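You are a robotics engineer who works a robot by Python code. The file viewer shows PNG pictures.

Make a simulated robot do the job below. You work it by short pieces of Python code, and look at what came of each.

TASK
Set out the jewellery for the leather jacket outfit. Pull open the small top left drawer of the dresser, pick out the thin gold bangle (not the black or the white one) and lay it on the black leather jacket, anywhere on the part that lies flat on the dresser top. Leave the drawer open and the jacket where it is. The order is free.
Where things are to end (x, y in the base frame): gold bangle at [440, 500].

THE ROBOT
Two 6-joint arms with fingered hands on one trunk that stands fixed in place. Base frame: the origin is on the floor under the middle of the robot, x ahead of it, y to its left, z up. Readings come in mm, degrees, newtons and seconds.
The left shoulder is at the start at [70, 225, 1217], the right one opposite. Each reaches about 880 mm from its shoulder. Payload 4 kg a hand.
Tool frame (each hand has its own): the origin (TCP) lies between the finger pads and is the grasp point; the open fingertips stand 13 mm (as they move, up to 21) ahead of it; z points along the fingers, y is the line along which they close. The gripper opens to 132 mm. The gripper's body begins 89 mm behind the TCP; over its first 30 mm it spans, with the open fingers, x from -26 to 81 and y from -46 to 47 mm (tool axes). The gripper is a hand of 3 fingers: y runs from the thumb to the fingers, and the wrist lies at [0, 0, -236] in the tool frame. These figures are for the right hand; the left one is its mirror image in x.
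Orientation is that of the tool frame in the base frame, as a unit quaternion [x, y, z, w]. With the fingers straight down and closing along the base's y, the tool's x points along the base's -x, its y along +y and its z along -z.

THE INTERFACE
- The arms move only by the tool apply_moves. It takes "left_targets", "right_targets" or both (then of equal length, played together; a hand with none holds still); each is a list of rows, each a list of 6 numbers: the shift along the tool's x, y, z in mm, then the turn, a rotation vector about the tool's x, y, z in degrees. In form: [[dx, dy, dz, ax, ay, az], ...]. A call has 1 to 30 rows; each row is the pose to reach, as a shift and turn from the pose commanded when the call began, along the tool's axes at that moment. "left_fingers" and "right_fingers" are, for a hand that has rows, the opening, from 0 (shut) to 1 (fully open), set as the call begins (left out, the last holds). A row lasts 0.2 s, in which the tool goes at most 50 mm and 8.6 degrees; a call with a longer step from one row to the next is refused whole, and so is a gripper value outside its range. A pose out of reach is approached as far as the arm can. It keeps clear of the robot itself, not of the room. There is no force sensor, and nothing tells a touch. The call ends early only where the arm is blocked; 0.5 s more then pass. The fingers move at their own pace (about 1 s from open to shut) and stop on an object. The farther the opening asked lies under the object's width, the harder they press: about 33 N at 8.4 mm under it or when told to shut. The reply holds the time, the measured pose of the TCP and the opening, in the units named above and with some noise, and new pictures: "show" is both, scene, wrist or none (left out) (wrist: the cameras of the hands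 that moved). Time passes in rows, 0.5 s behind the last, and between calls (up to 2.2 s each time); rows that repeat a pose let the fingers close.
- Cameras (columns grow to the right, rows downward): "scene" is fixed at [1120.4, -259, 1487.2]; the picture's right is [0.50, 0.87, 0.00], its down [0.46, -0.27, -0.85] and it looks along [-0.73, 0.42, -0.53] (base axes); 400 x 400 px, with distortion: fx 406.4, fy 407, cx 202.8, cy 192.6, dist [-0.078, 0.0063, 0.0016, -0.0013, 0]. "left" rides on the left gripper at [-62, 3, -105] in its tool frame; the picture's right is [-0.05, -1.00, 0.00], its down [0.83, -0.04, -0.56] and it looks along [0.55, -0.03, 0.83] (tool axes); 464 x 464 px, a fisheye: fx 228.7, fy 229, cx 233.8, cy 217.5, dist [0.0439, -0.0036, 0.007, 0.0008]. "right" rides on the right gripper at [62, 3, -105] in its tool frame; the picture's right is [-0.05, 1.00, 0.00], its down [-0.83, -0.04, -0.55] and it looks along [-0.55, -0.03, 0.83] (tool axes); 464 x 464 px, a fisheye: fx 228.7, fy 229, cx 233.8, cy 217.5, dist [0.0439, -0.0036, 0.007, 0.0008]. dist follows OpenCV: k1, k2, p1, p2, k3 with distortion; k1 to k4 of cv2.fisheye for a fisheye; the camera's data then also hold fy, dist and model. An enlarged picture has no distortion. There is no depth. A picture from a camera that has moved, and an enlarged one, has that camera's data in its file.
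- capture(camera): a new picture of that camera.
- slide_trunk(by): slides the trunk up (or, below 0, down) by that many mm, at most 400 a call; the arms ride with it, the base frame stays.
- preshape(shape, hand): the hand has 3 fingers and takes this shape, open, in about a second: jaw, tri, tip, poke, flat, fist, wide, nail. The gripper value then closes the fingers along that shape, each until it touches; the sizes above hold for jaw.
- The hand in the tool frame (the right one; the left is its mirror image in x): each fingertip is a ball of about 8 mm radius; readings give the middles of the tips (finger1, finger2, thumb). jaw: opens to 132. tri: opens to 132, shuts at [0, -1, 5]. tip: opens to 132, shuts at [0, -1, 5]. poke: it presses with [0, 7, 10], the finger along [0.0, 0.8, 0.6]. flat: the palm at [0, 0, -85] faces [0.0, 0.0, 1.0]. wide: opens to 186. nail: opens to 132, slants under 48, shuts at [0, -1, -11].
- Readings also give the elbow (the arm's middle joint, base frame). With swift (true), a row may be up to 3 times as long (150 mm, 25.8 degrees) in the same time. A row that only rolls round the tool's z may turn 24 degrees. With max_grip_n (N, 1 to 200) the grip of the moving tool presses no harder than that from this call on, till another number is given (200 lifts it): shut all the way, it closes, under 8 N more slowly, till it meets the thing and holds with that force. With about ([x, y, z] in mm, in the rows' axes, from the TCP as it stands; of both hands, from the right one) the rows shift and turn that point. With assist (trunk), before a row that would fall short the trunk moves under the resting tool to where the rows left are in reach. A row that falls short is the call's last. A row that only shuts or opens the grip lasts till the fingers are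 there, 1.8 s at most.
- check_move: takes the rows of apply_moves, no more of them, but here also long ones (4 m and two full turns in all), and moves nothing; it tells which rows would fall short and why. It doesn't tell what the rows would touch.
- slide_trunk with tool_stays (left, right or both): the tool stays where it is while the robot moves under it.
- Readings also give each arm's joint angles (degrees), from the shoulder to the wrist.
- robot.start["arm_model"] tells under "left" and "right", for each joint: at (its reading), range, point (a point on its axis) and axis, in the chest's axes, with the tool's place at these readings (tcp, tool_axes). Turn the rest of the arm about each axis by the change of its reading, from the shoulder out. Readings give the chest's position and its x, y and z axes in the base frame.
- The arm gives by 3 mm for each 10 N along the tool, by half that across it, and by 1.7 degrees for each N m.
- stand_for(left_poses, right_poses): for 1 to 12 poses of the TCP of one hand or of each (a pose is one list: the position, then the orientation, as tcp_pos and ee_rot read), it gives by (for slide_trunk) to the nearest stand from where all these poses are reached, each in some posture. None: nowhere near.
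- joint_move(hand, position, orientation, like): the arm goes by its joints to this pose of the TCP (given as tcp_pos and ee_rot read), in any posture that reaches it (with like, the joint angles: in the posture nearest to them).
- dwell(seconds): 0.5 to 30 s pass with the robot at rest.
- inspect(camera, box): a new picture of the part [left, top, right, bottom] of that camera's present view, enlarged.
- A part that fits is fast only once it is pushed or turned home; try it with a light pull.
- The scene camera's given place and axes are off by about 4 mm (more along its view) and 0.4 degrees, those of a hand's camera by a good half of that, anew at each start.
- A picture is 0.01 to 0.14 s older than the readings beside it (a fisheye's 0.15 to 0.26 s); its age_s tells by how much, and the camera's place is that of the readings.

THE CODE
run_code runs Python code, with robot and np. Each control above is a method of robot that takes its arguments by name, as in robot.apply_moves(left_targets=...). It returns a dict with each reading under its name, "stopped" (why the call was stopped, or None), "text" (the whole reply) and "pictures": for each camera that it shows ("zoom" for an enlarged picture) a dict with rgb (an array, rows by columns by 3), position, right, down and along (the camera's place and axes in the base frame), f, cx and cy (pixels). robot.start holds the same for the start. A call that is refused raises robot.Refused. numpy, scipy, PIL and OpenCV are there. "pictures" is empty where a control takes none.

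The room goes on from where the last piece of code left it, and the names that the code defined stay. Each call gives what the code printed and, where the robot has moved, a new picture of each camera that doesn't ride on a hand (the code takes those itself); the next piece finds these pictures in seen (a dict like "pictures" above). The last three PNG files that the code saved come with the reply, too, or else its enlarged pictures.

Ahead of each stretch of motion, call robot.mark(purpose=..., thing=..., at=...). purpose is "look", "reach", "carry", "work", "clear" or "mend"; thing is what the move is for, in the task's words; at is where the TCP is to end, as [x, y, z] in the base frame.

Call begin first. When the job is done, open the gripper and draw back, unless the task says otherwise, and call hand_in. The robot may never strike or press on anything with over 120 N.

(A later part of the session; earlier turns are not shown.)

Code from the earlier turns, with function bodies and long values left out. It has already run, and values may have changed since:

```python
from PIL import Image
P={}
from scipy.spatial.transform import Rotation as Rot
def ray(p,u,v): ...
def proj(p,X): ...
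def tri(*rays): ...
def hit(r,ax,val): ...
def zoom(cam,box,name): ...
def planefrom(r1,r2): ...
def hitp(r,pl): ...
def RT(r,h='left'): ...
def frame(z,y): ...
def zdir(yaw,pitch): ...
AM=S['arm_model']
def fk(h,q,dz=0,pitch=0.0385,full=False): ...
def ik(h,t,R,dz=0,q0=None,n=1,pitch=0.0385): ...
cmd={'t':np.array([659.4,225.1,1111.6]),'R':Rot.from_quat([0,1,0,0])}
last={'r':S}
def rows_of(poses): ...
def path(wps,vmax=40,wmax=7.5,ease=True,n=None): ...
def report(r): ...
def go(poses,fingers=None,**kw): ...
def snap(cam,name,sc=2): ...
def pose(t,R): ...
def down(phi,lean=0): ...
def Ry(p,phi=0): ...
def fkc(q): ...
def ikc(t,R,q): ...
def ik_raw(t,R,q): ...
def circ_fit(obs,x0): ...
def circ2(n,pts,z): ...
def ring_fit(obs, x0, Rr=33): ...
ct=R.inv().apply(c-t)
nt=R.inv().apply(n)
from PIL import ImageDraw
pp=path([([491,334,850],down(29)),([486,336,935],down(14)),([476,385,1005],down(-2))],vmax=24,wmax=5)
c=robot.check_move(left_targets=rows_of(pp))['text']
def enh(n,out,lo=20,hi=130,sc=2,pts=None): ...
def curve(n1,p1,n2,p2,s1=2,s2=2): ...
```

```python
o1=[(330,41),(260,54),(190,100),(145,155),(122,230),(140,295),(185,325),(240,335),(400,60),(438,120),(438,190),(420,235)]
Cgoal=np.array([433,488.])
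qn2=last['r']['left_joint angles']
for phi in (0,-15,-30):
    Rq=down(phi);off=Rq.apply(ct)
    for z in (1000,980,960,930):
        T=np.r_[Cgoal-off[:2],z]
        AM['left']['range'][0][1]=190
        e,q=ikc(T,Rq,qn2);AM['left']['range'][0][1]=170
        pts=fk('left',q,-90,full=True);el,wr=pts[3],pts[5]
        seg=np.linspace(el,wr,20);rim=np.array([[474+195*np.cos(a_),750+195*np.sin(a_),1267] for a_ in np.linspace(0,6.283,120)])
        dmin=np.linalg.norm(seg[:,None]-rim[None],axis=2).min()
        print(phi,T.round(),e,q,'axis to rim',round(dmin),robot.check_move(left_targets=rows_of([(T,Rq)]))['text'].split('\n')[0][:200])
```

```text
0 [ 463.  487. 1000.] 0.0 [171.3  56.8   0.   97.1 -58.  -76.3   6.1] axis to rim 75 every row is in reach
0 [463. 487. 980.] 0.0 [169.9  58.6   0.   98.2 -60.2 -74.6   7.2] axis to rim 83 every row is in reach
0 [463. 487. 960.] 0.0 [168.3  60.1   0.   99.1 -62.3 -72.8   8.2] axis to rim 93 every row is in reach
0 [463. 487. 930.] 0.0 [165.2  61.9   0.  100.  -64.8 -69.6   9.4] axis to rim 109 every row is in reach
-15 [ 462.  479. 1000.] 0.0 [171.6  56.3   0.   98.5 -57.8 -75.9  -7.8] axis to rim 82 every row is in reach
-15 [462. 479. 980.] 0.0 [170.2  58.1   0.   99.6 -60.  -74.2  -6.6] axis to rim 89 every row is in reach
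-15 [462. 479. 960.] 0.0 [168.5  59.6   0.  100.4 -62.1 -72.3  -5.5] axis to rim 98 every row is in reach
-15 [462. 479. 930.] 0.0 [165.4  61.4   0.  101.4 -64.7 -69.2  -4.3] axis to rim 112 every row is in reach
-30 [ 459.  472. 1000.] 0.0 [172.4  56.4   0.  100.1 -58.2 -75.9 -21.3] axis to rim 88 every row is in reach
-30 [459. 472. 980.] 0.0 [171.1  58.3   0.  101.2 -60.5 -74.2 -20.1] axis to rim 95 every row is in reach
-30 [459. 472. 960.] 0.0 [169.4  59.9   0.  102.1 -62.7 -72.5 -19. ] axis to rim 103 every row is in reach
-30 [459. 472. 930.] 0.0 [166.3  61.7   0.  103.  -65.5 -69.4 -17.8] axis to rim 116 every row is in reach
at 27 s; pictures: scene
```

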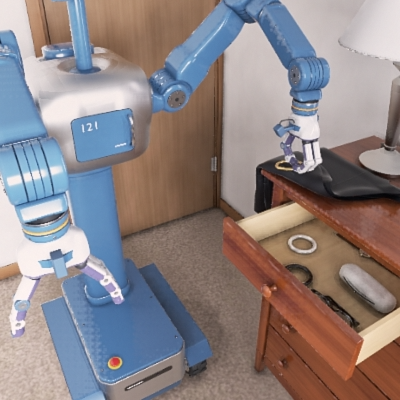

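```python
def lean(phi,l):
    Rq=down(phi);return Rq*Rot.from_rotvec([np.radians(l),0,0])
Rl=lean(-14,4)
print('wrist offset',Rl.apply([0,0,-236]).round(),'ring normal',Rl.apply(nt).round(2))
off=Rl.apply(ct);T=np.r_[Cgoal-off[:2],978]
robot.mark(purpose='carry',thing='thin gold bangle',at=[float(T[0]),float(T[1]),960.])
pp=path([([467,445,998],lean(-9,2.5)),(T,Rl)],vmax=20,wmax=4)
c=robot.check_move(left_targets=rows_of(pp))['text'];print(len(pp),c)
if 'every row is in reach' in c and Rl.apply([0,0,-236])[0]>0:
    r=go(pp)
    snap('left','l12')
    zoom('scene',[280,135,347,202],'zs25')
    zoom('left',[190,120,360,290],'zl16')
```

```text
wrist offset [ 16.  -4. 235.] ring normal [-0.14  0.05  0.99]
6 every row is in reach
left fingertips at the last pose, as now bent (base frame): [[468.0, 466.0, 988.0], [474.0, 489.0, 988.0], [453.0, 482.0, 991.0]]
t 29.3 stopped None tcp [462.1 480.1 977.9] err [-0.1  0.2 -0.1] rot err [0.  0.1 0.1] gap 2.0 
 tips [[-12.2, 7.9, -11.3], [12.0, 9.2, -11.5], [0.1, -10.3, -11.5]] q [165.5, 53.2, 0.0, 96.8, -55.5, -74.4, -8.1] chest [22.4, 0.1, 1127.7]
zs25 (400, 400, 3) {'position': array([1120.4, -259. , 1487.2]), 'right': array([0.5008, 0.8655, 0.    ]), 'down': array([ 0.459 , -0.2656, -0.8478]), 'along': array([-0.7338,  0.4246, -0.5303]), 'f': 2368.0, 'cx': -451.5, 'cy': 342.3, 'age_s': 0.105}
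zl16 (464, 464, 3) {'position': array([ 458.8,  417.1, 1081.6]), 'right': array([-0.9792,  0.1904,  0.07  ]), 'down': array([0.1967, 0.8076, 0.5559]), 'along': array([ 0.0493,  0.5582, -0.8283]), 'f': 541.6, 'cx': 112.7, 'cy': 269.1, 'age_s': 0.192}
at 29 s; pictures: scene, l12.png, zs25.png, zl16.png
```

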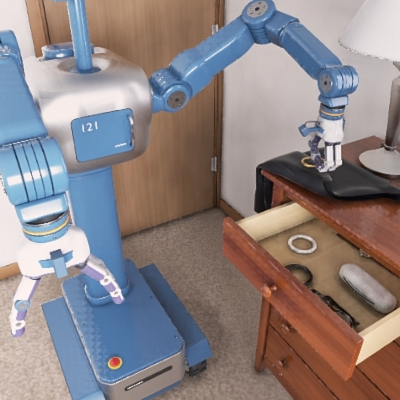

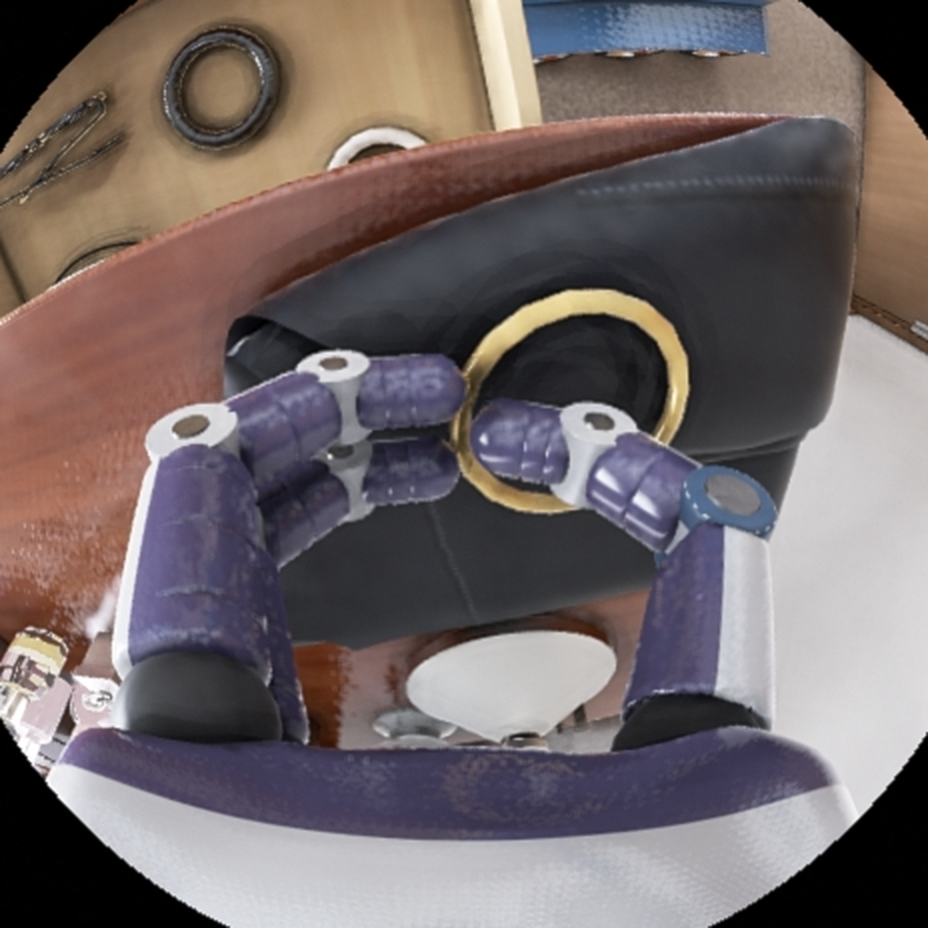

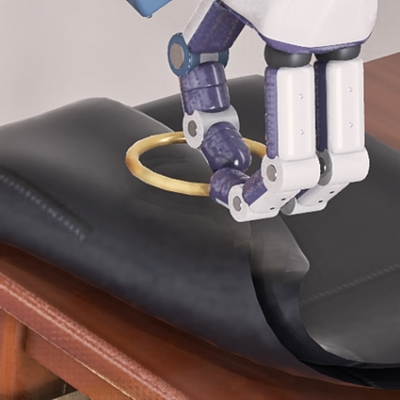

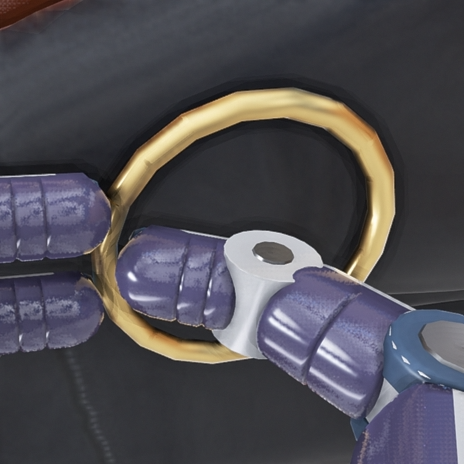

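```python
o1=[(280,103),(215,112),(160,150),(120,205),(107,270),(128,325),(170,349),(215,352),(340,120),(377,170),(381,220),(362,270)]
o2=[(180,137),(145,145),(133,160),(148,177),(180,187),(208,190),(255,147)]
t,R=RT(last['r'])
c,n,e,X=ring_fit([('zl16',o1),('zs25',o2)],np.array([433,488,978,0.0,-0.1]))
print(c.round(1),n.round(2),e,'tool',R.inv().apply(c-t).round(1),R.inv().apply(n).round(2),'lowest wire centre',X[X[:,2].argmin()].round(1))
print('seam end',tri(ray(P['l12'],578/2,194/2),ray(P['zs25'],85,240)))
print('D');curve('l12',[(590,193),(650,187),(720,182),(780,182)],'zs12',[(108,330),(140,338),(180,362),(232,400)])
print('A');curve('l12',[(690,456),(740,448),(790,437),(270,320),(300,337)],'zs12',[(255,281),(300,300),(340,328),(365,360),(379,400),(381,430),(395,470),(420,500),(450,520)])
zoom('left',[110,70,430,300],'zl17')
enh('l12','e1.png',25,110);enh('zs25','e2.png',25,130);enh('zl17','e3.png',25,110)
```

```text
[434.  487.9 978.7] [-0.1   0.03  0.99] [0.1 0.7 0.1 0.5 0.6 0.2 0.1 0.8 0.3 0.7 0.3 0.  0.5 0.2 0.3 0.2 0.  0.3
 0.3] tool [  0.8 -29.1   1.3] [ 0.01 -0.18 -0.98] lowest wire centre [402.7 497.5 975.2]
seam end (array([419.6, 433.4, 946.6]), [0.2, 0.2])
D
   (590, 193) [(array([416.6, 433.2, 948.8]), [0.2, 0.2])]
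   (650, 187) [(array([398.3, 433.3, 949.9]), [0.1, 0.1])]
   (720, 182) [(array([375. , 433.1, 951.3]), [0.0, 0.0])]
   (780, 182) [(array([350.4, 433.8, 950.1]), [0.1, 0.1])]
A
   (690, 456) [(array([381.5, 536.1, 951.1]), [0.0, 0.0])]
   (740, 448) [(array([358.4, 536.7, 952.9]), [0.1, 0.1])]
   (790, 437) [(array([323.3, 545.3, 944.7]), [0.3, 0.3])]
   (270, 320) [(array([ 486.5,  432.4, 1019.7]), [0.0, 0.0])]
   (300, 337) [(array([ 485. ,  437.7, 1014.6]), [0.0, 0.0]), (array([504.7, 453.3, 964.2]), [0.0, 0.0]), (array([511.7, 458.7, 946.3]), [0.0, 0.0])]
zl17 (464, 464, 3) {'position': array([ 458.8,  417.1, 1081.6]), 'right': array([-0.9792,  0.1904,  0.07  ]), 'down': array([0.1967, 0.8076, 0.5559]), 'along': array([ 0.0493,  0.5582, -0.8283]), 'f': 233.1, 'cx': 159.6, 'cy': 289.5, 'age_s': 0.192}
at 29 s; pictures: e1.png, e2.png, e3.png
```

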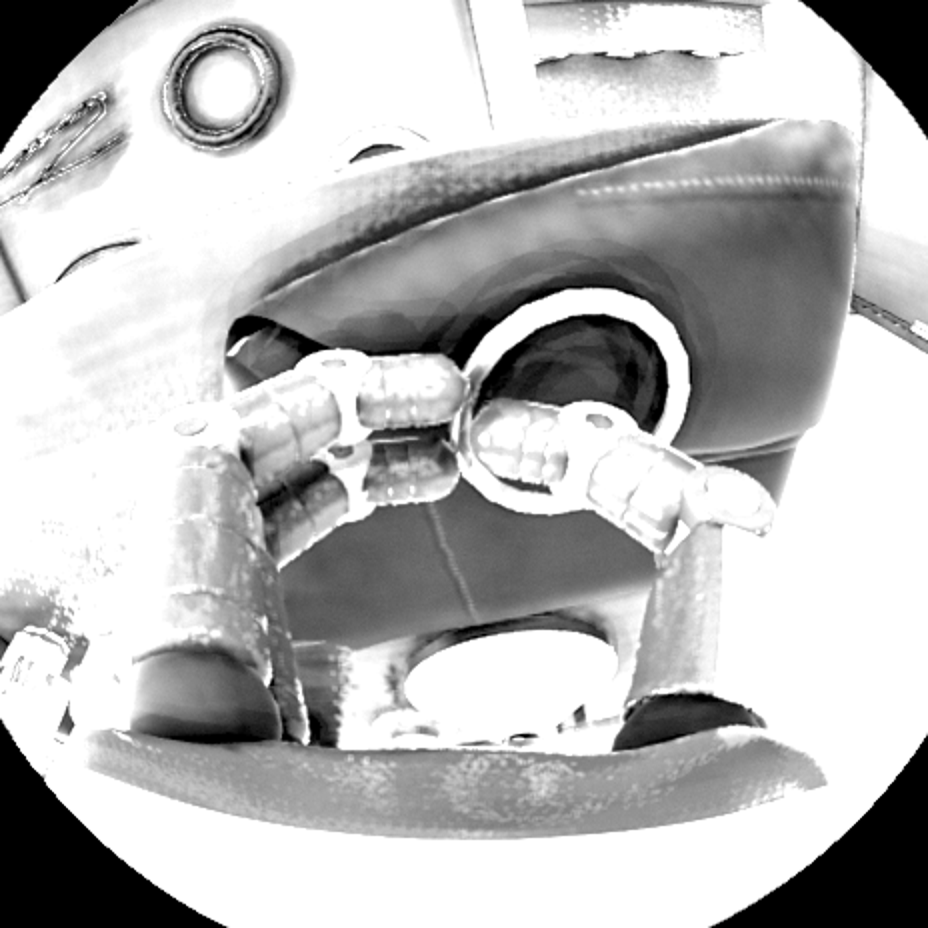

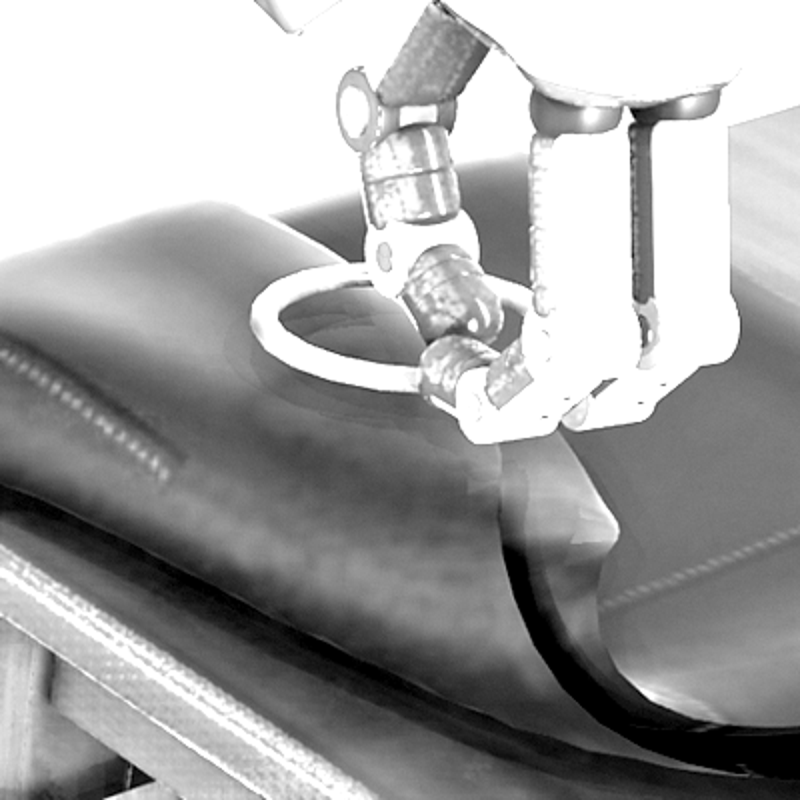

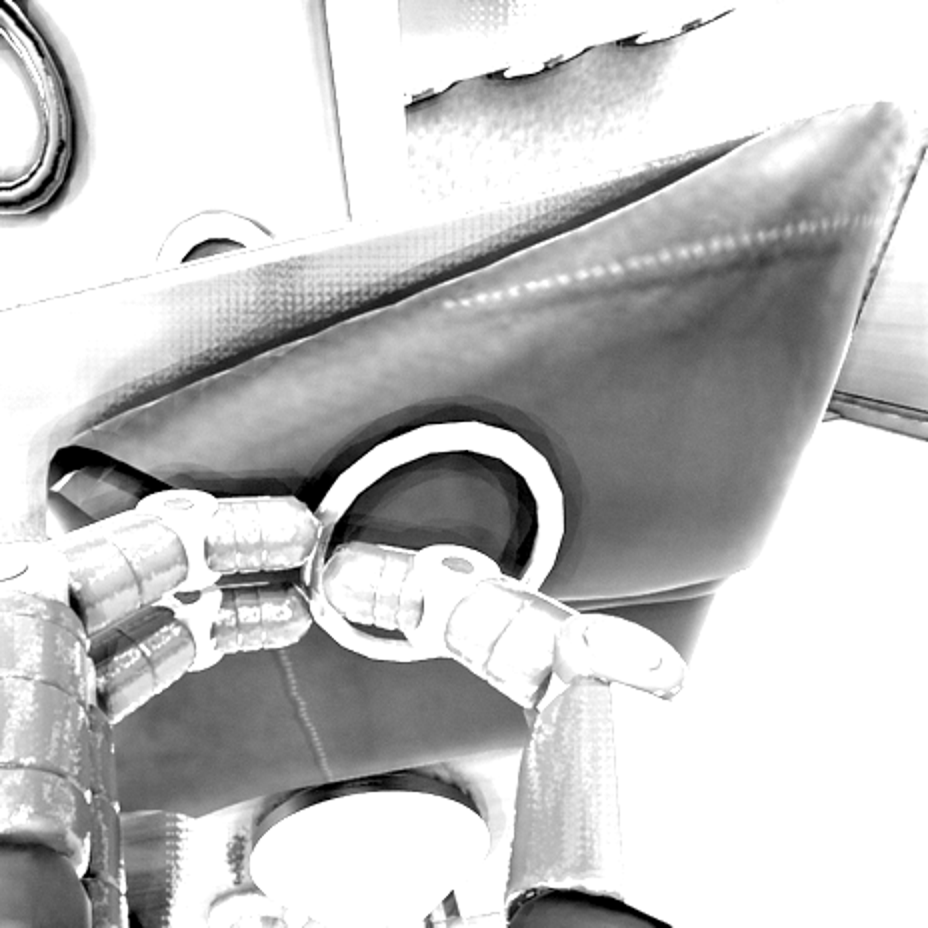

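```python
t0=cmd['t'].copy()
r=go([(t0+[0,0,-d],Rl) for d in (6,11,15)])
snap('left','l13')
zoom('scene',[280,135,347,202],'zs26')
zoom('left',[190,120,360,290],'zl18')
```

```text
t 30.3 stopped None tcp [462.6 479.4 962.9] err [ 0.4 -0.5 -0.1] rot err [-0.1  0.1  0.1] gap 1.8 
 tips [[-12.2, 7.9, -11.3], [12.0, 9.2, -11.5], [0.1, -10.3, -11.5]] q [164.4, 54.2, 0.0, 97.6, -56.9, -72.9, -7.2] chest [22.3, 0.3, 1127.7]
zs26 (400, 400, 3) {'position': array([1120.4, -259. , 1487.2]), 'right': array([0.5008, 0.8655, 0.    ]), 'down': array([ 0.459 , -0.2656, -0.8478]), 'along': array([-0.7338,  0.4246, -0.5303]), 'f': 2368.0, 'cx': -451.5, 'cy': 342.3, 'age_s': 0.109}
zl18 (464, 464, 3) {'position': array([ 457.8,  416.9, 1067.8]), 'right': array([-0.9792,  0.191 ,  0.0674]), 'down': array([0.1959, 0.8081, 0.5555]), 'along': array([ 0.0516,  0.5572, -0.8288]), 'f': 541.6, 'cx': 112.7, 'cy': 269.1, 'age_s': 0.196}
at 30 s; pictures: scene, l13.png, zs26.png, zl18.png
```

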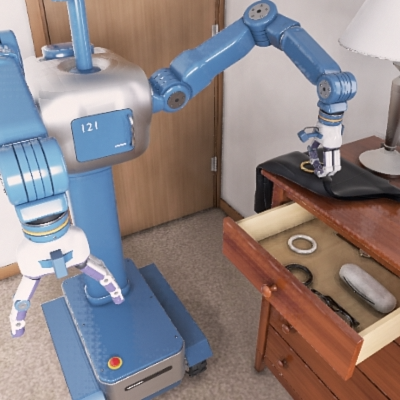

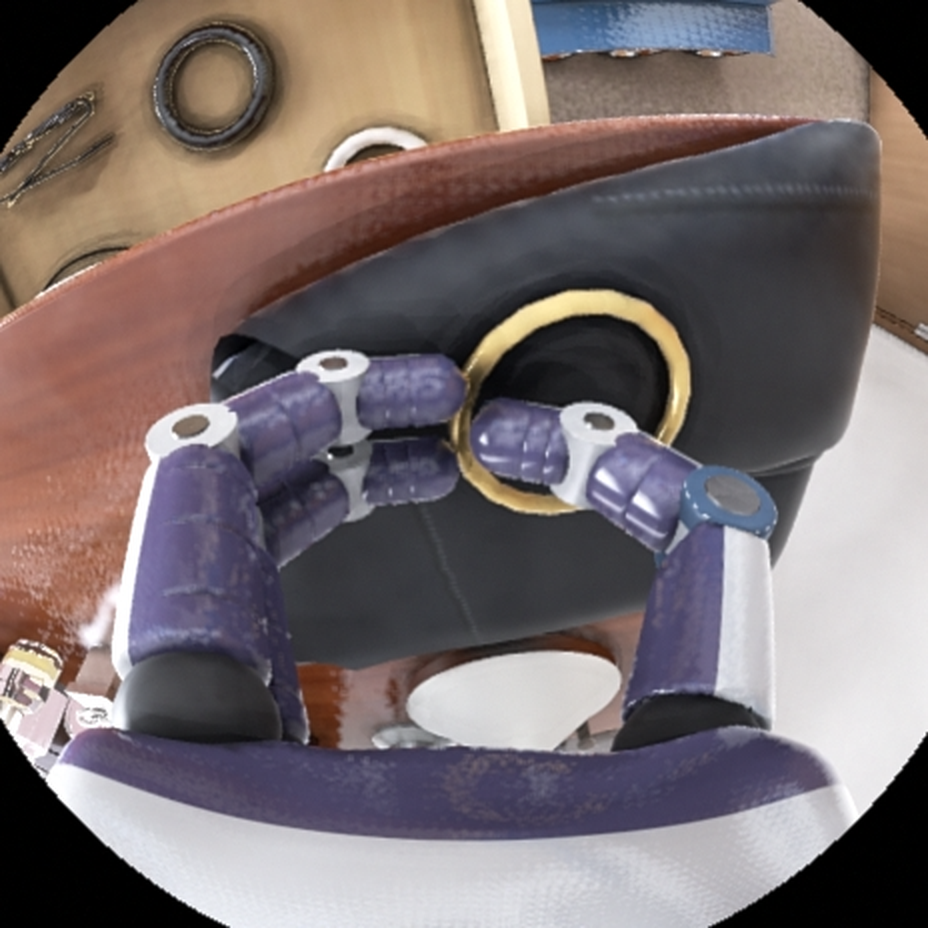

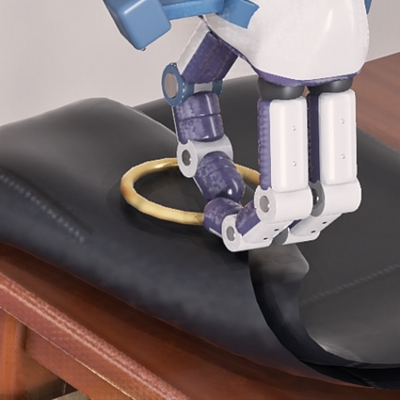

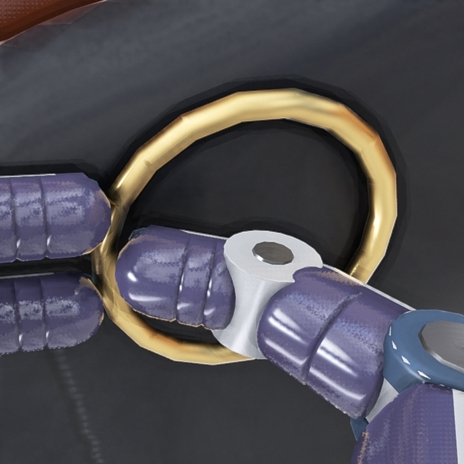

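```python
t0=cmd['t'].copy()
r=go([(t0+[0,0,-d],Rl) for d in (3,5)])
snap('left','l14')
zoom('scene',[295,145,335,185],'zs27')
zoom('left',[190,120,360,290],'zl19')
```

```text
t 31.0 stopped None tcp [462.6 481.1 958.1] err [0.4 1.2 0.1] rot err [-0.1  0.1  0.1] gap 1.8 
 tips [[-12.2, 7.9, -11.3], [12.0, 9.2, -11.5], [0.1, -10.3, -11.5]] q [163.8, 54.5, 0.0, 97.7, -57.2, -72.3, -7.1] chest [22.4, 0.3, 1127.7]
zs27 (400, 400, 3) {'position': array([1120.4, -259. , 1487.2]), 'right': array([0.5008, 0.8655, 0.    ]), 'down': array([ 0.459 , -0.2656, -0.8478]), 'along': array([-0.7338,  0.4246, -0.5303]), 'f': 3963.5, 'cx': -904.1, 'cy': 472.0, 'age_s': 0.097}
zl19 (464, 464, 3) {'position': array([ 457.6,  417.8, 1063.5]), 'right': array([-0.9792,  0.1904,  0.0691]), 'down': array([0.1963, 0.8079, 0.5557]), 'along': array([ 0.05  ,  0.5577, -0.8285]), 'f': 541.6, 'cx': 112.7, 'cy': 269.1, 'age_s': 0.217}
at 31 s; pictures: scene, l14.png, zs27.png, zl19.png
```

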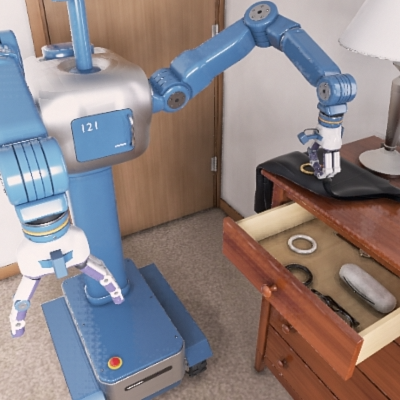

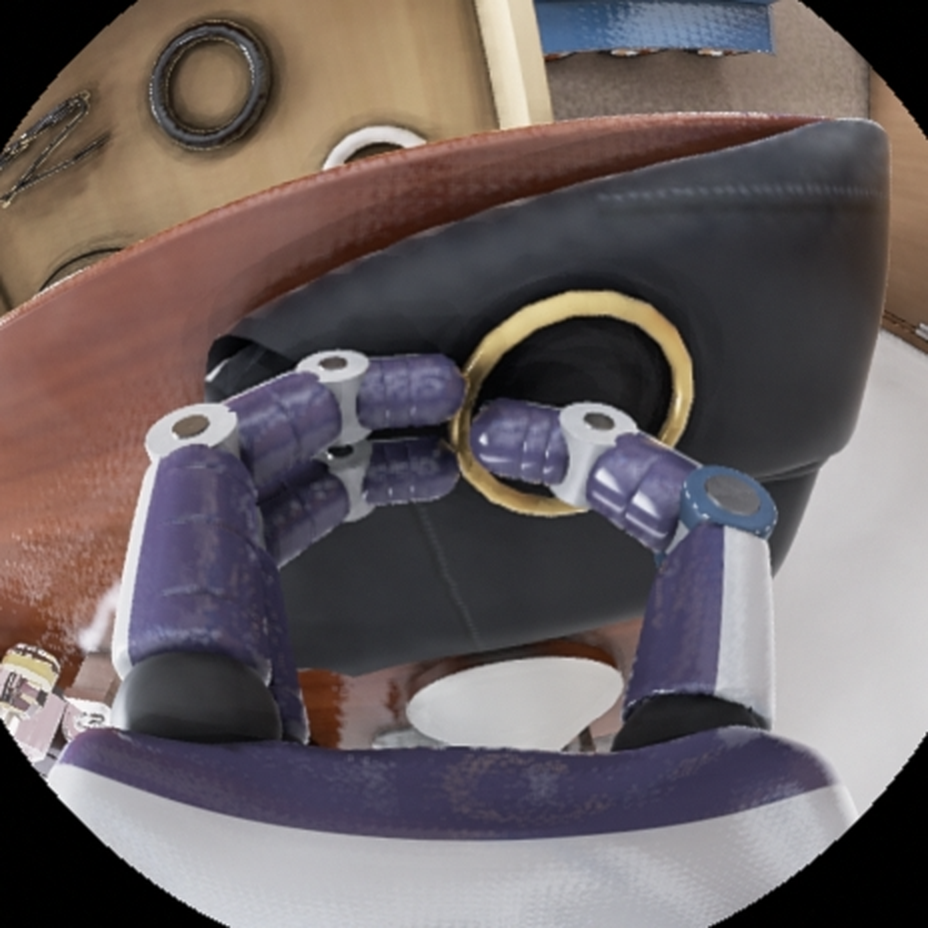

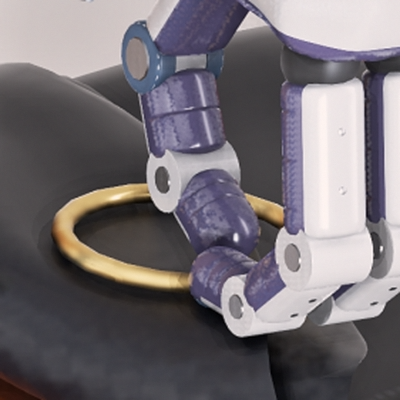

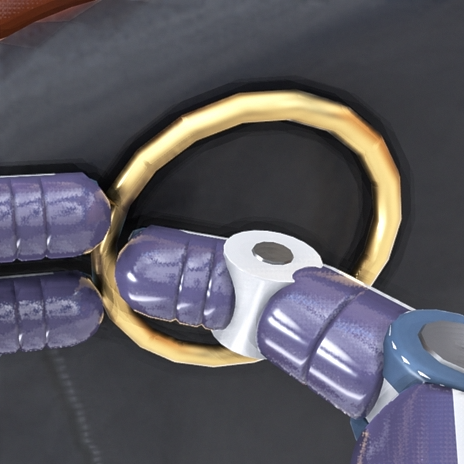

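```python
def gold_pts(n,cen,rmin,rmax,angs):
    im=P[n]['rgb'].astype(float);m=(im[...,0]-im[...,2]>35)&(im[...,0]>110)&(im[...,1]>0.7*im[...,0]);out=[]
    for a_ in angs:
        rr=np.arange(rmin,rmax,.25);u=cen[0]+rr*np.cos(np.radians(a_));v=cen[1]+rr*np.sin(np.radians(a_))
        ok=(u>=0)&(u<m.shape[1]-1)&(v>=0)&(v<m.shape[0]-1);u,v,rr=u[ok],v[ok],rr[ok]
        k=np.where(m[np.round(v).astype(int),np.round(u).astype(int)])[0]
        if len(k)>20: i=(k[0]+k[-1])//2;out.append((u[i],v[i]))
    return out
for n in ('zl16','zl18','zl19'):
    pts=gold_pts(n,(248,228),90,175,list(range(-150,15,10))+[110,120,130])
    c,nn,e,X=ring_fit([(n,pts)],np.array([433,488,P[n]['position'][2]-104,0.0,-0.1]),Rr=32.9)
    print(n,len(pts),c.round(1),nn.round(3),e.max(),'far',X[np.argmin(X[:,0])].round(1),'near',X[np.argmax(X[:,0])].round(1))
print('D hand only');curve('l11',[(680,447),(710,449),(740,450)],'l14',[(598,198),(650,196),(720,192),(800,190),(870,191)])
print('C hand only',[tri(ray(P['zl15'],335/2,648/2),ray(P['l14'],481/2,642/2))])
print('D scene');curve('l14',[(610,198),(650,196),(720,192),(800,190)],'zs12',[(108,330),(140,338),(180,362),(232,400)])
zoom('left',[160,190,260,290],'zl20');enh('zl20','e1.png',20,110);enh('zs27','e2.png',25,130)
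```

```text
zl16 20 [434.6 487.9 978.3] [-0.089  0.033  0.996] 0.5 far [401.8 487.8 975.4] near [467.3 487.9 981.2]
zl18 20 [433.2 488.1 964. ] [-0.087  0.008  0.996] 0.6 far [400.4 488.1 961.2] near [466.  488.2 966.9]
zl19 20 [432.8 489.1 960.7] [-0.054  0.005  0.999] 0.4 far [399.9 489.1 958.9] near [465.6 489.1 962.5]
D hand only
   (680, 447) [(array([376.9, 435.1, 946.1]), [0.1, 0.1])]
   (710, 449) [(array([361.4, 435. , 947.5]), [0.2, 0.2])]
   (740, 450) [(array([344.5, 435. , 948.2]), [0.2, 0.2])]
C hand only [(array([483.4, 629.2, 940.7]), [1.2, 1.2])]
D scene
   (610, 198) [(array([416.2, 433.6, 948.5]), [0.2, 0.2])]
   (650, 196) [(array([405.2, 434.1, 948.8]), [0.3, 0.3])]
   (720, 192) [(array([384.6, 434.2, 950. ]), [0.4, 0.4])]
   (800, 190) [(array([356.4, 434.6, 949.7]), [0.0, 0.0])]
zl20 (464, 464, 3) {'position': array([ 457.6,  417.8, 1063.5]), 'right': array([-0.9792,  0.1904,  0.0691]), 'down': array([0.1963, 0.8079, 0.5557]), 'along': array([ 0.05  ,  0.5577, -0.8285]), 'f': 1004.5, 'cx': 344.7, 'cy': 125.2, 'age_s': 0.217}
at 31 s; pictures: zl20.png, e1.png, e2.png
```

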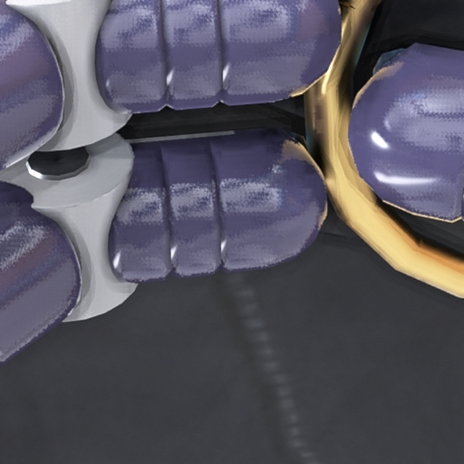

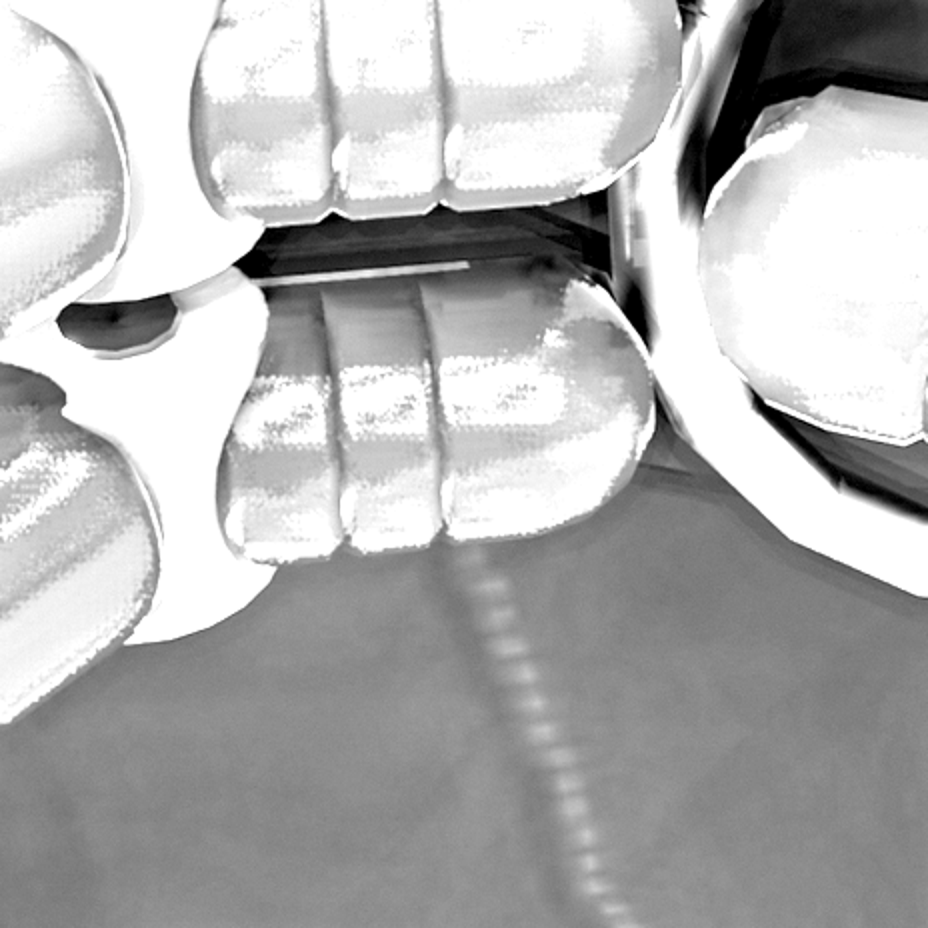

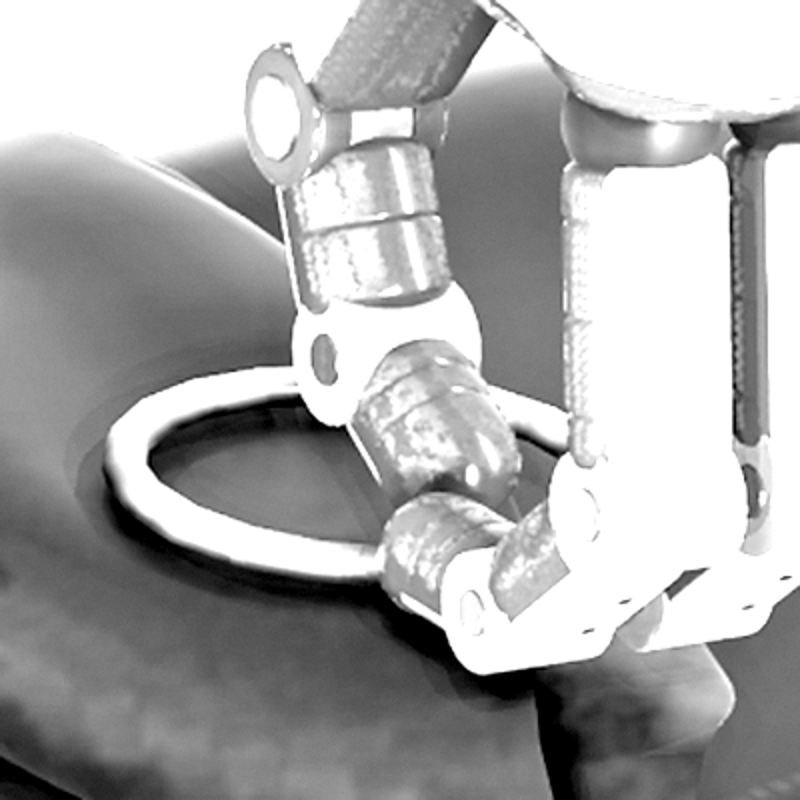

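```python
t0=cmd['t'].copy()
r=go([(t0+[0,0,-3.5],Rl)])
zoom('scene',[295,145,335,185],'zs28')
zoom('left',[190,120,360,290],'zl21')
n='zl21';pts=gold_pts(n,(248,228),90,175,list(range(-150,15,10))+[110,120,130])
c,nn,e,X=ring_fit([(n,pts)],np.array([433,488,P[n]['position'][2]-104,0.0,-0.1]),Rr=32.9)
print(n,len(pts),c.round(1),nn.round(3),e.max(),'far',X[np.argmin(X[:,0])].round(1),'near',X[np.argmax(X[:,0])].round(1))
```

```text
t 31.9 stopped None tcp [462.3 480.  954.4] err [ 0.1  0.1 -0.1] rot err [-0.1  0.1  0.1] gap 0.6 
 tips [[-11.6, 8.1, -9.8], [11.7, 8.0, -10.0], [0.1, -10.3, -11.5]] q [163.3, 54.4, 0.0, 98.0, -57.3, -71.6, -6.8] chest [22.3, 0.2, 1127.7]
zs28 (400, 400, 3) {'position': array([1120.4, -259. , 1487.2]), 'right': array([0.5008, 0.8655, 0.    ]), 'down': array([ 0.459 , -0.2656, -0.8478]), 'along': array([-0.7338,  0.4246, -0.5303]), 'f': 3963.5, 'cx': -904.1, 'cy': 472.0, 'age_s': 0.084}
zl21 (464, 464, 3) {'position': array([ 457.9,  415.9, 1058.3]), 'right': array([-0.9792,  0.1913,  0.0684]), 'down': array([0.1966, 0.8074, 0.5563]), 'along': array([ 0.0511,  0.558 , -0.8282]), 'f': 541.6, 'cx': 112.7, 'cy': 269.1, 'age_s': 0.204}
zl21 20 [433.3 487.3 953.8] [-0.092  0.026  0.995] 0.5 far [400.5 487.2 950.8] near [466.1 487.3 956.9]
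at 32 s; pictures: scene, zs28.png, zl21.png
```

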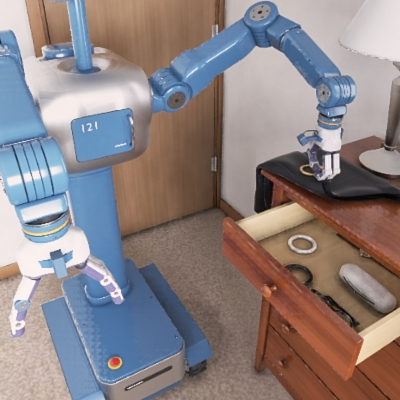

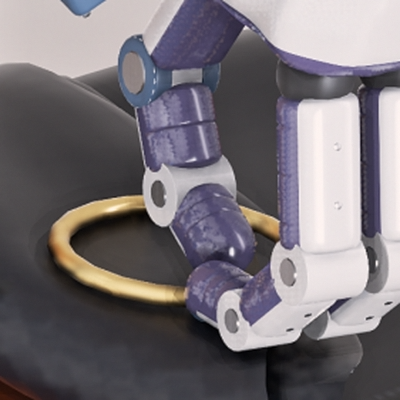

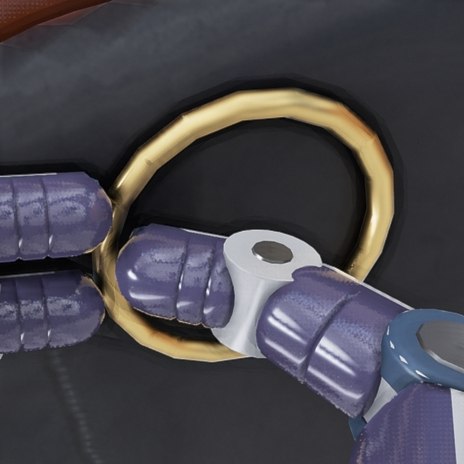

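```python
A_=P['zs27']['rgb'].astype(float).mean(2);B_=P['zs28']['rgb'].astype(float).mean(2)
f_=lambda g:np.clip((g-20)/110,0,1)**.8*255
Image.fromarray(np.dstack([f_(A_),f_(B_),f_(B_)]).astype(np.uint8)).resize((1000,1000),Image.BICUBIC).save('d.png')
for nh,ns,cen in (('zl19','zs27',(170,235)),('zl21','zs28',(168,247))):
    ph_=gold_pts(nh,(248,228),90,175,list(range(-150,15,10))+[110,120,130])
    ps_=gold_pts(ns,cen,25,135,[95,110,125,140,155,170,180,190,200,210,220,230])
    c,nn,e,X=ring_fit([(nh,ph_),(ns,ps_)],np.array([433,488,958,0.0,-0.1]),Rr=32.9)
    print(nh,len(ps_),c.round(1),nn.round(3),e.max(),'far',X[np.argmin(X[:,0])].round(1),'near',X[np.argmax(X[:,0])].round(1))
enh('zs28','e2.png',25,130);enh('zl21','e1.png',15,100)
```

```text
zl19 12 [431.8 489.9 958.9] [-0.102 -0.013  0.995] 1.0 far [399.1 489.9 955.5] near [464.6 489.9 962.2]
zl21 12 [434.1 486.5 955.3] [-0.077  0.054  0.996] 0.7 far [401.3 486.4 952.8] near [466.9 486.6 957.8]
at 32 s; pictures: d.png, e2.png, e1.png
```

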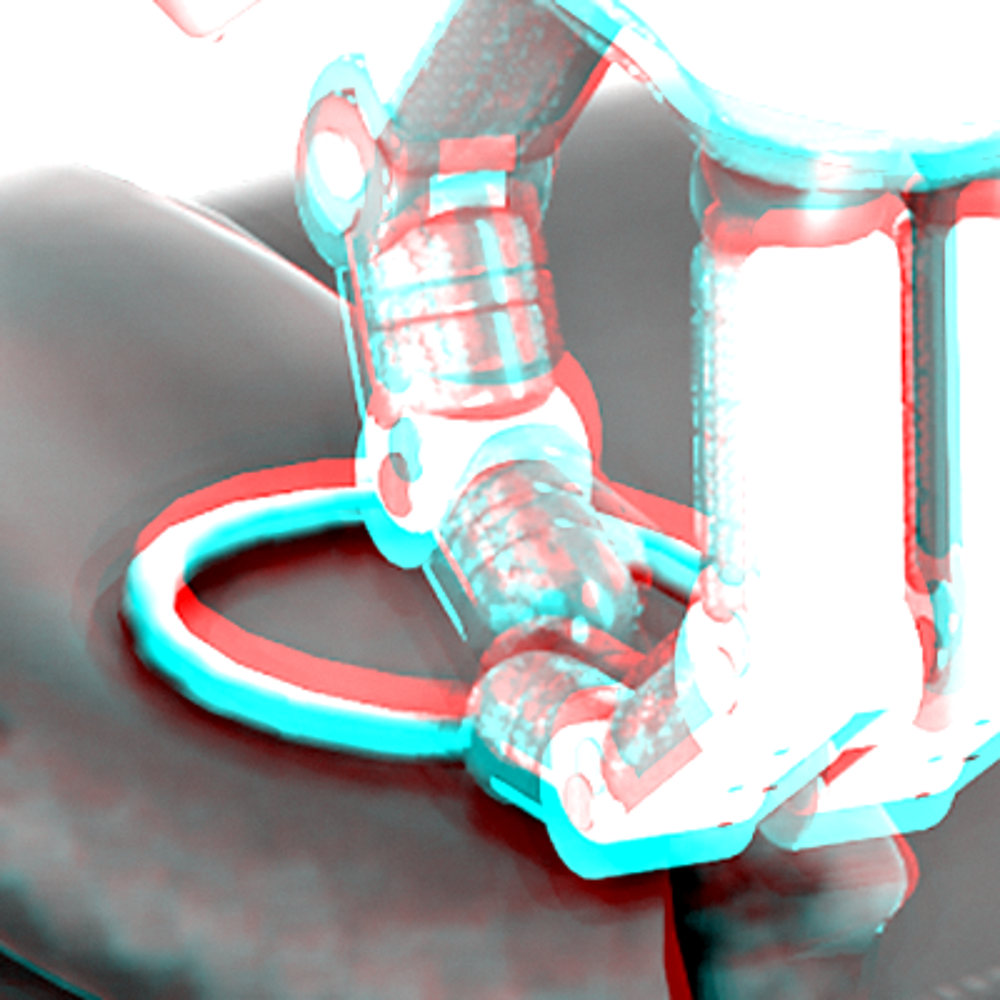

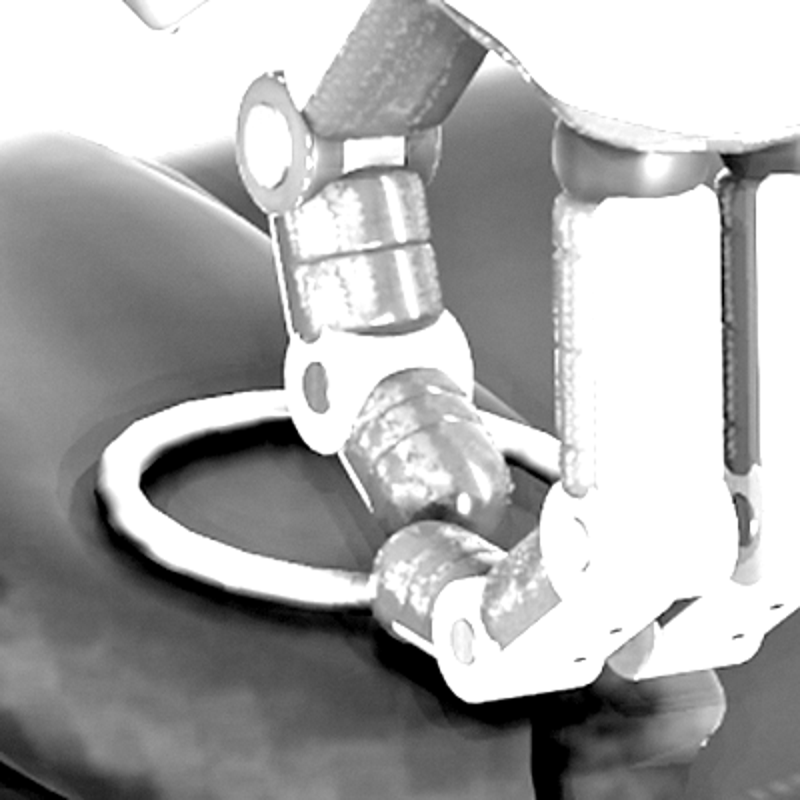

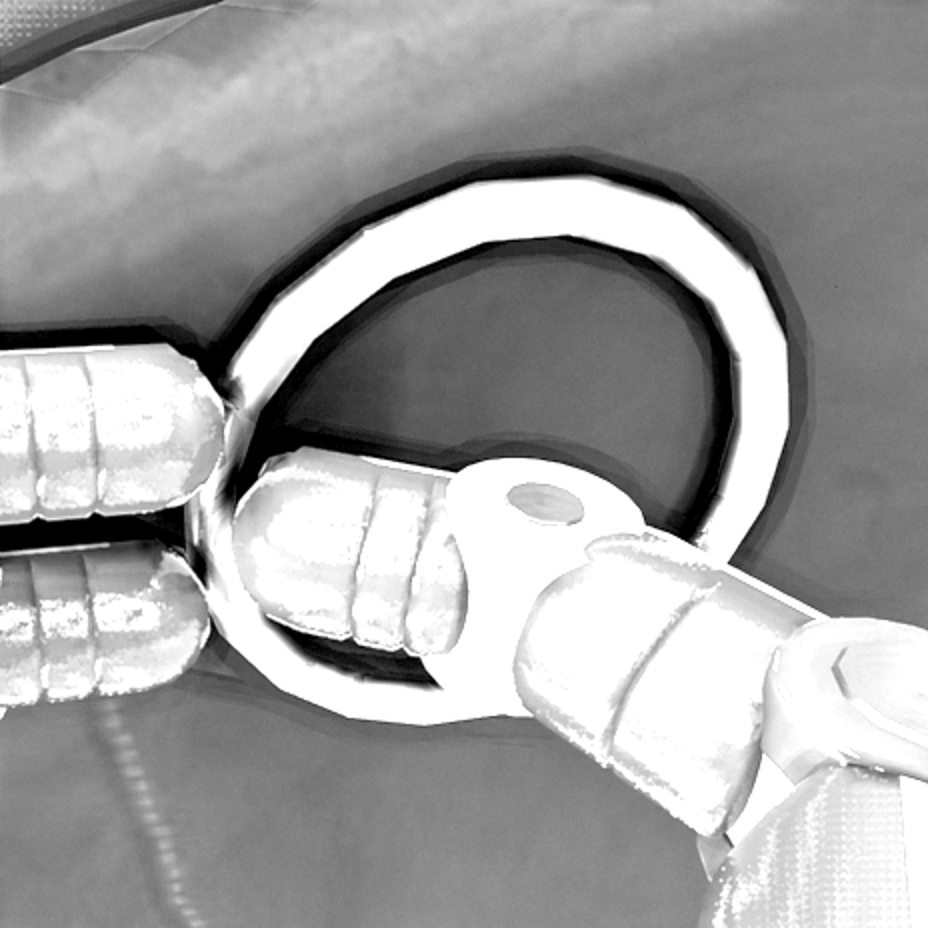

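```python
t0=cmd['t'].copy()
robot.mark(purpose='clear',thing='thin gold bangle',at=[490.,370.,1030.])
r=go([(t0,Rl)],fingers=24/132)
zoom('left',[190,120,360,290],'zl22')
zoom('scene',[295,145,335,185],'zs29')
```

```text
t 33.0 stopped None tcp [462.2 480.  954.4] err [-0.   0.1 -0.1] rot err [-0.1  0.1  0.1] gap 22.6 
 tips [[-12.7, 20.5, -11.0], [11.7, 20.0, -10.9], [-0.2, -21.1, -12.0]] q [163.3, 54.5, 0.0, 98.0, -57.3, -71.6, -6.8] chest [22.3, 0.3, 1127.7]
zl22 (464, 464, 3) {'position': array([ 457.7,  415.9, 1058.3]), 'right': array([-0.9792,  0.1914,  0.0681]), 'down': array([0.1965, 0.8075, 0.5563]), 'along': array([ 0.0514,  0.5579, -0.8282]), 'f': 541.6, 'cx': 112.7, 'cy': 269.1, 'age_s': 0.193}
zs29 (400, 400, 3) {'position': array([1120.4, -259. , 1487.2]), 'right': array([0.5008, 0.8655, 0.    ]), 'down': array([ 0.459 , -0.2656, -0.8478]), 'along': array([-0.7338,  0.4246, -0.5303]), 'f': 3963.5, 'cx': -904.1, 'cy': 472.0, 'age_s': 0.106}
at 33 s; pictures: scene, zl22.png, zs29.png
```

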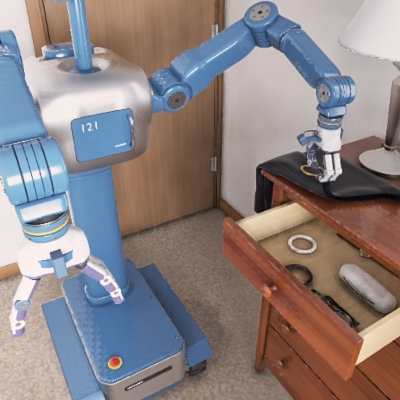

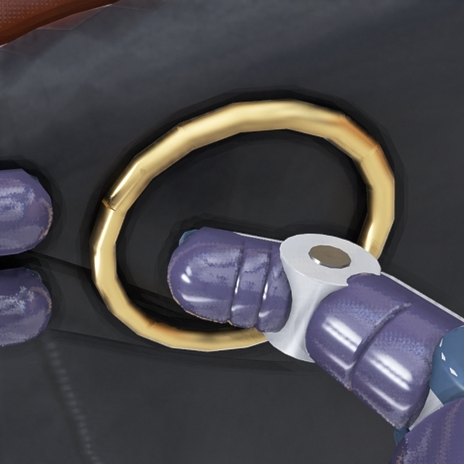

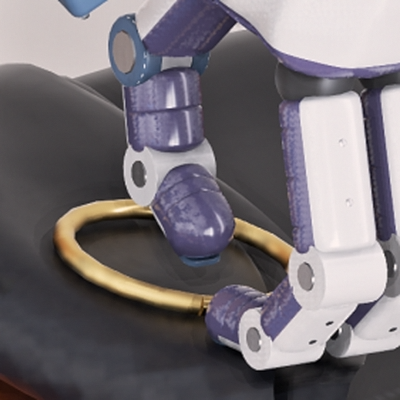

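```python
t0=cmd['t'].copy()
r=go([(t0+[0,0,8],Rl),(t0+[0,-1,22],Rl),(t0+[2,-6,40],Rl)])
pp=path([([500,370,1040],lean(-8,2))],vmax=30,wmax=4)
c=robot.check_move(left_targets=rows_of(pp))['text'];print(len(pp),c)
zoom('left',[190,120,360,290],'zl23')
```

```text
t 34.1 stopped None tcp [465.8 473.6 994.6] err [ 1.6 -0.3  0.1] rot err [0.  0.1 0.1] gap 22.9 
 tips [[-12.7, 20.5, -11.0], [11.7, 20.0, -10.9], [-0.2, -21.1, -12.0]] q [165.9, 50.3, 0.0, 96.1, -52.4, -74.9, -8.9] chest [22.3, -0.2, 1127.6]
6 every row is in reach
left fingertips at the last pose, as now bent (base frame): [[517.0, 356.0, 1050.0], [521.0, 379.0, 1051.0], [479.0, 373.0, 1053.0]]
zl23 (464, 464, 3) {'position': array([ 460.8,  411. , 1099.9]), 'right': array([-0.9792,  0.1909,  0.0685]), 'down': array([0.1963, 0.8072, 0.5567]), 'along': array([ 0.051 ,  0.5586, -0.8279]), 'f': 541.6, 'cx': 112.7, 'cy': 269.1, 'age_s': 0.214}
at 34 s; pictures: scene, zl23.png
```

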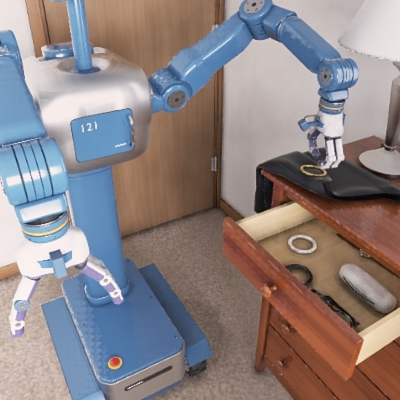

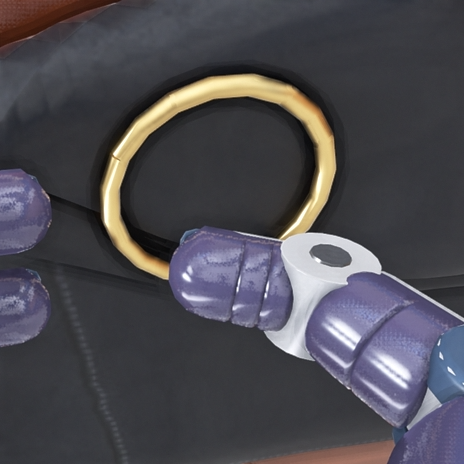

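```python
r=go(pp,fingers=1.0)
snap('left','l15')
zoom('scene',[295,145,335,185],'zs30')
snap('scene','s9')
```

```text
t 36.5 stopped None tcp [ 500.2  371.1 1039.7] err [ 0.2  1.1 -0.3] rot err [ 0.2 -0.1 -0.4] gap 131.9 
 tips [[-12.0, 73.3, 4.4], [12.2, 74.3, 4.7], [-0.2, -75.8, 4.1]] q [163.1, 27.9, 0.0, 98.1, -29.8, -66.7, -3.9] chest [22.3, 0.3, 1127.7]
zs30 (400, 400, 3) {'position': array([1120.4, -259. , 1487.2]), 'right': array([0.5008, 0.8655, 0.    ]), 'down': array([ 0.459 , -0.2656, -0.8478]), 'along': array([-0.7338,  0.4246, -0.5303]), 'f': 3963.5, 'cx': -904.1, 'cy': 472.0, 'age_s': 0.089}
at 37 s; pictures: scene, l15.png, zs30.png, s9.png
```

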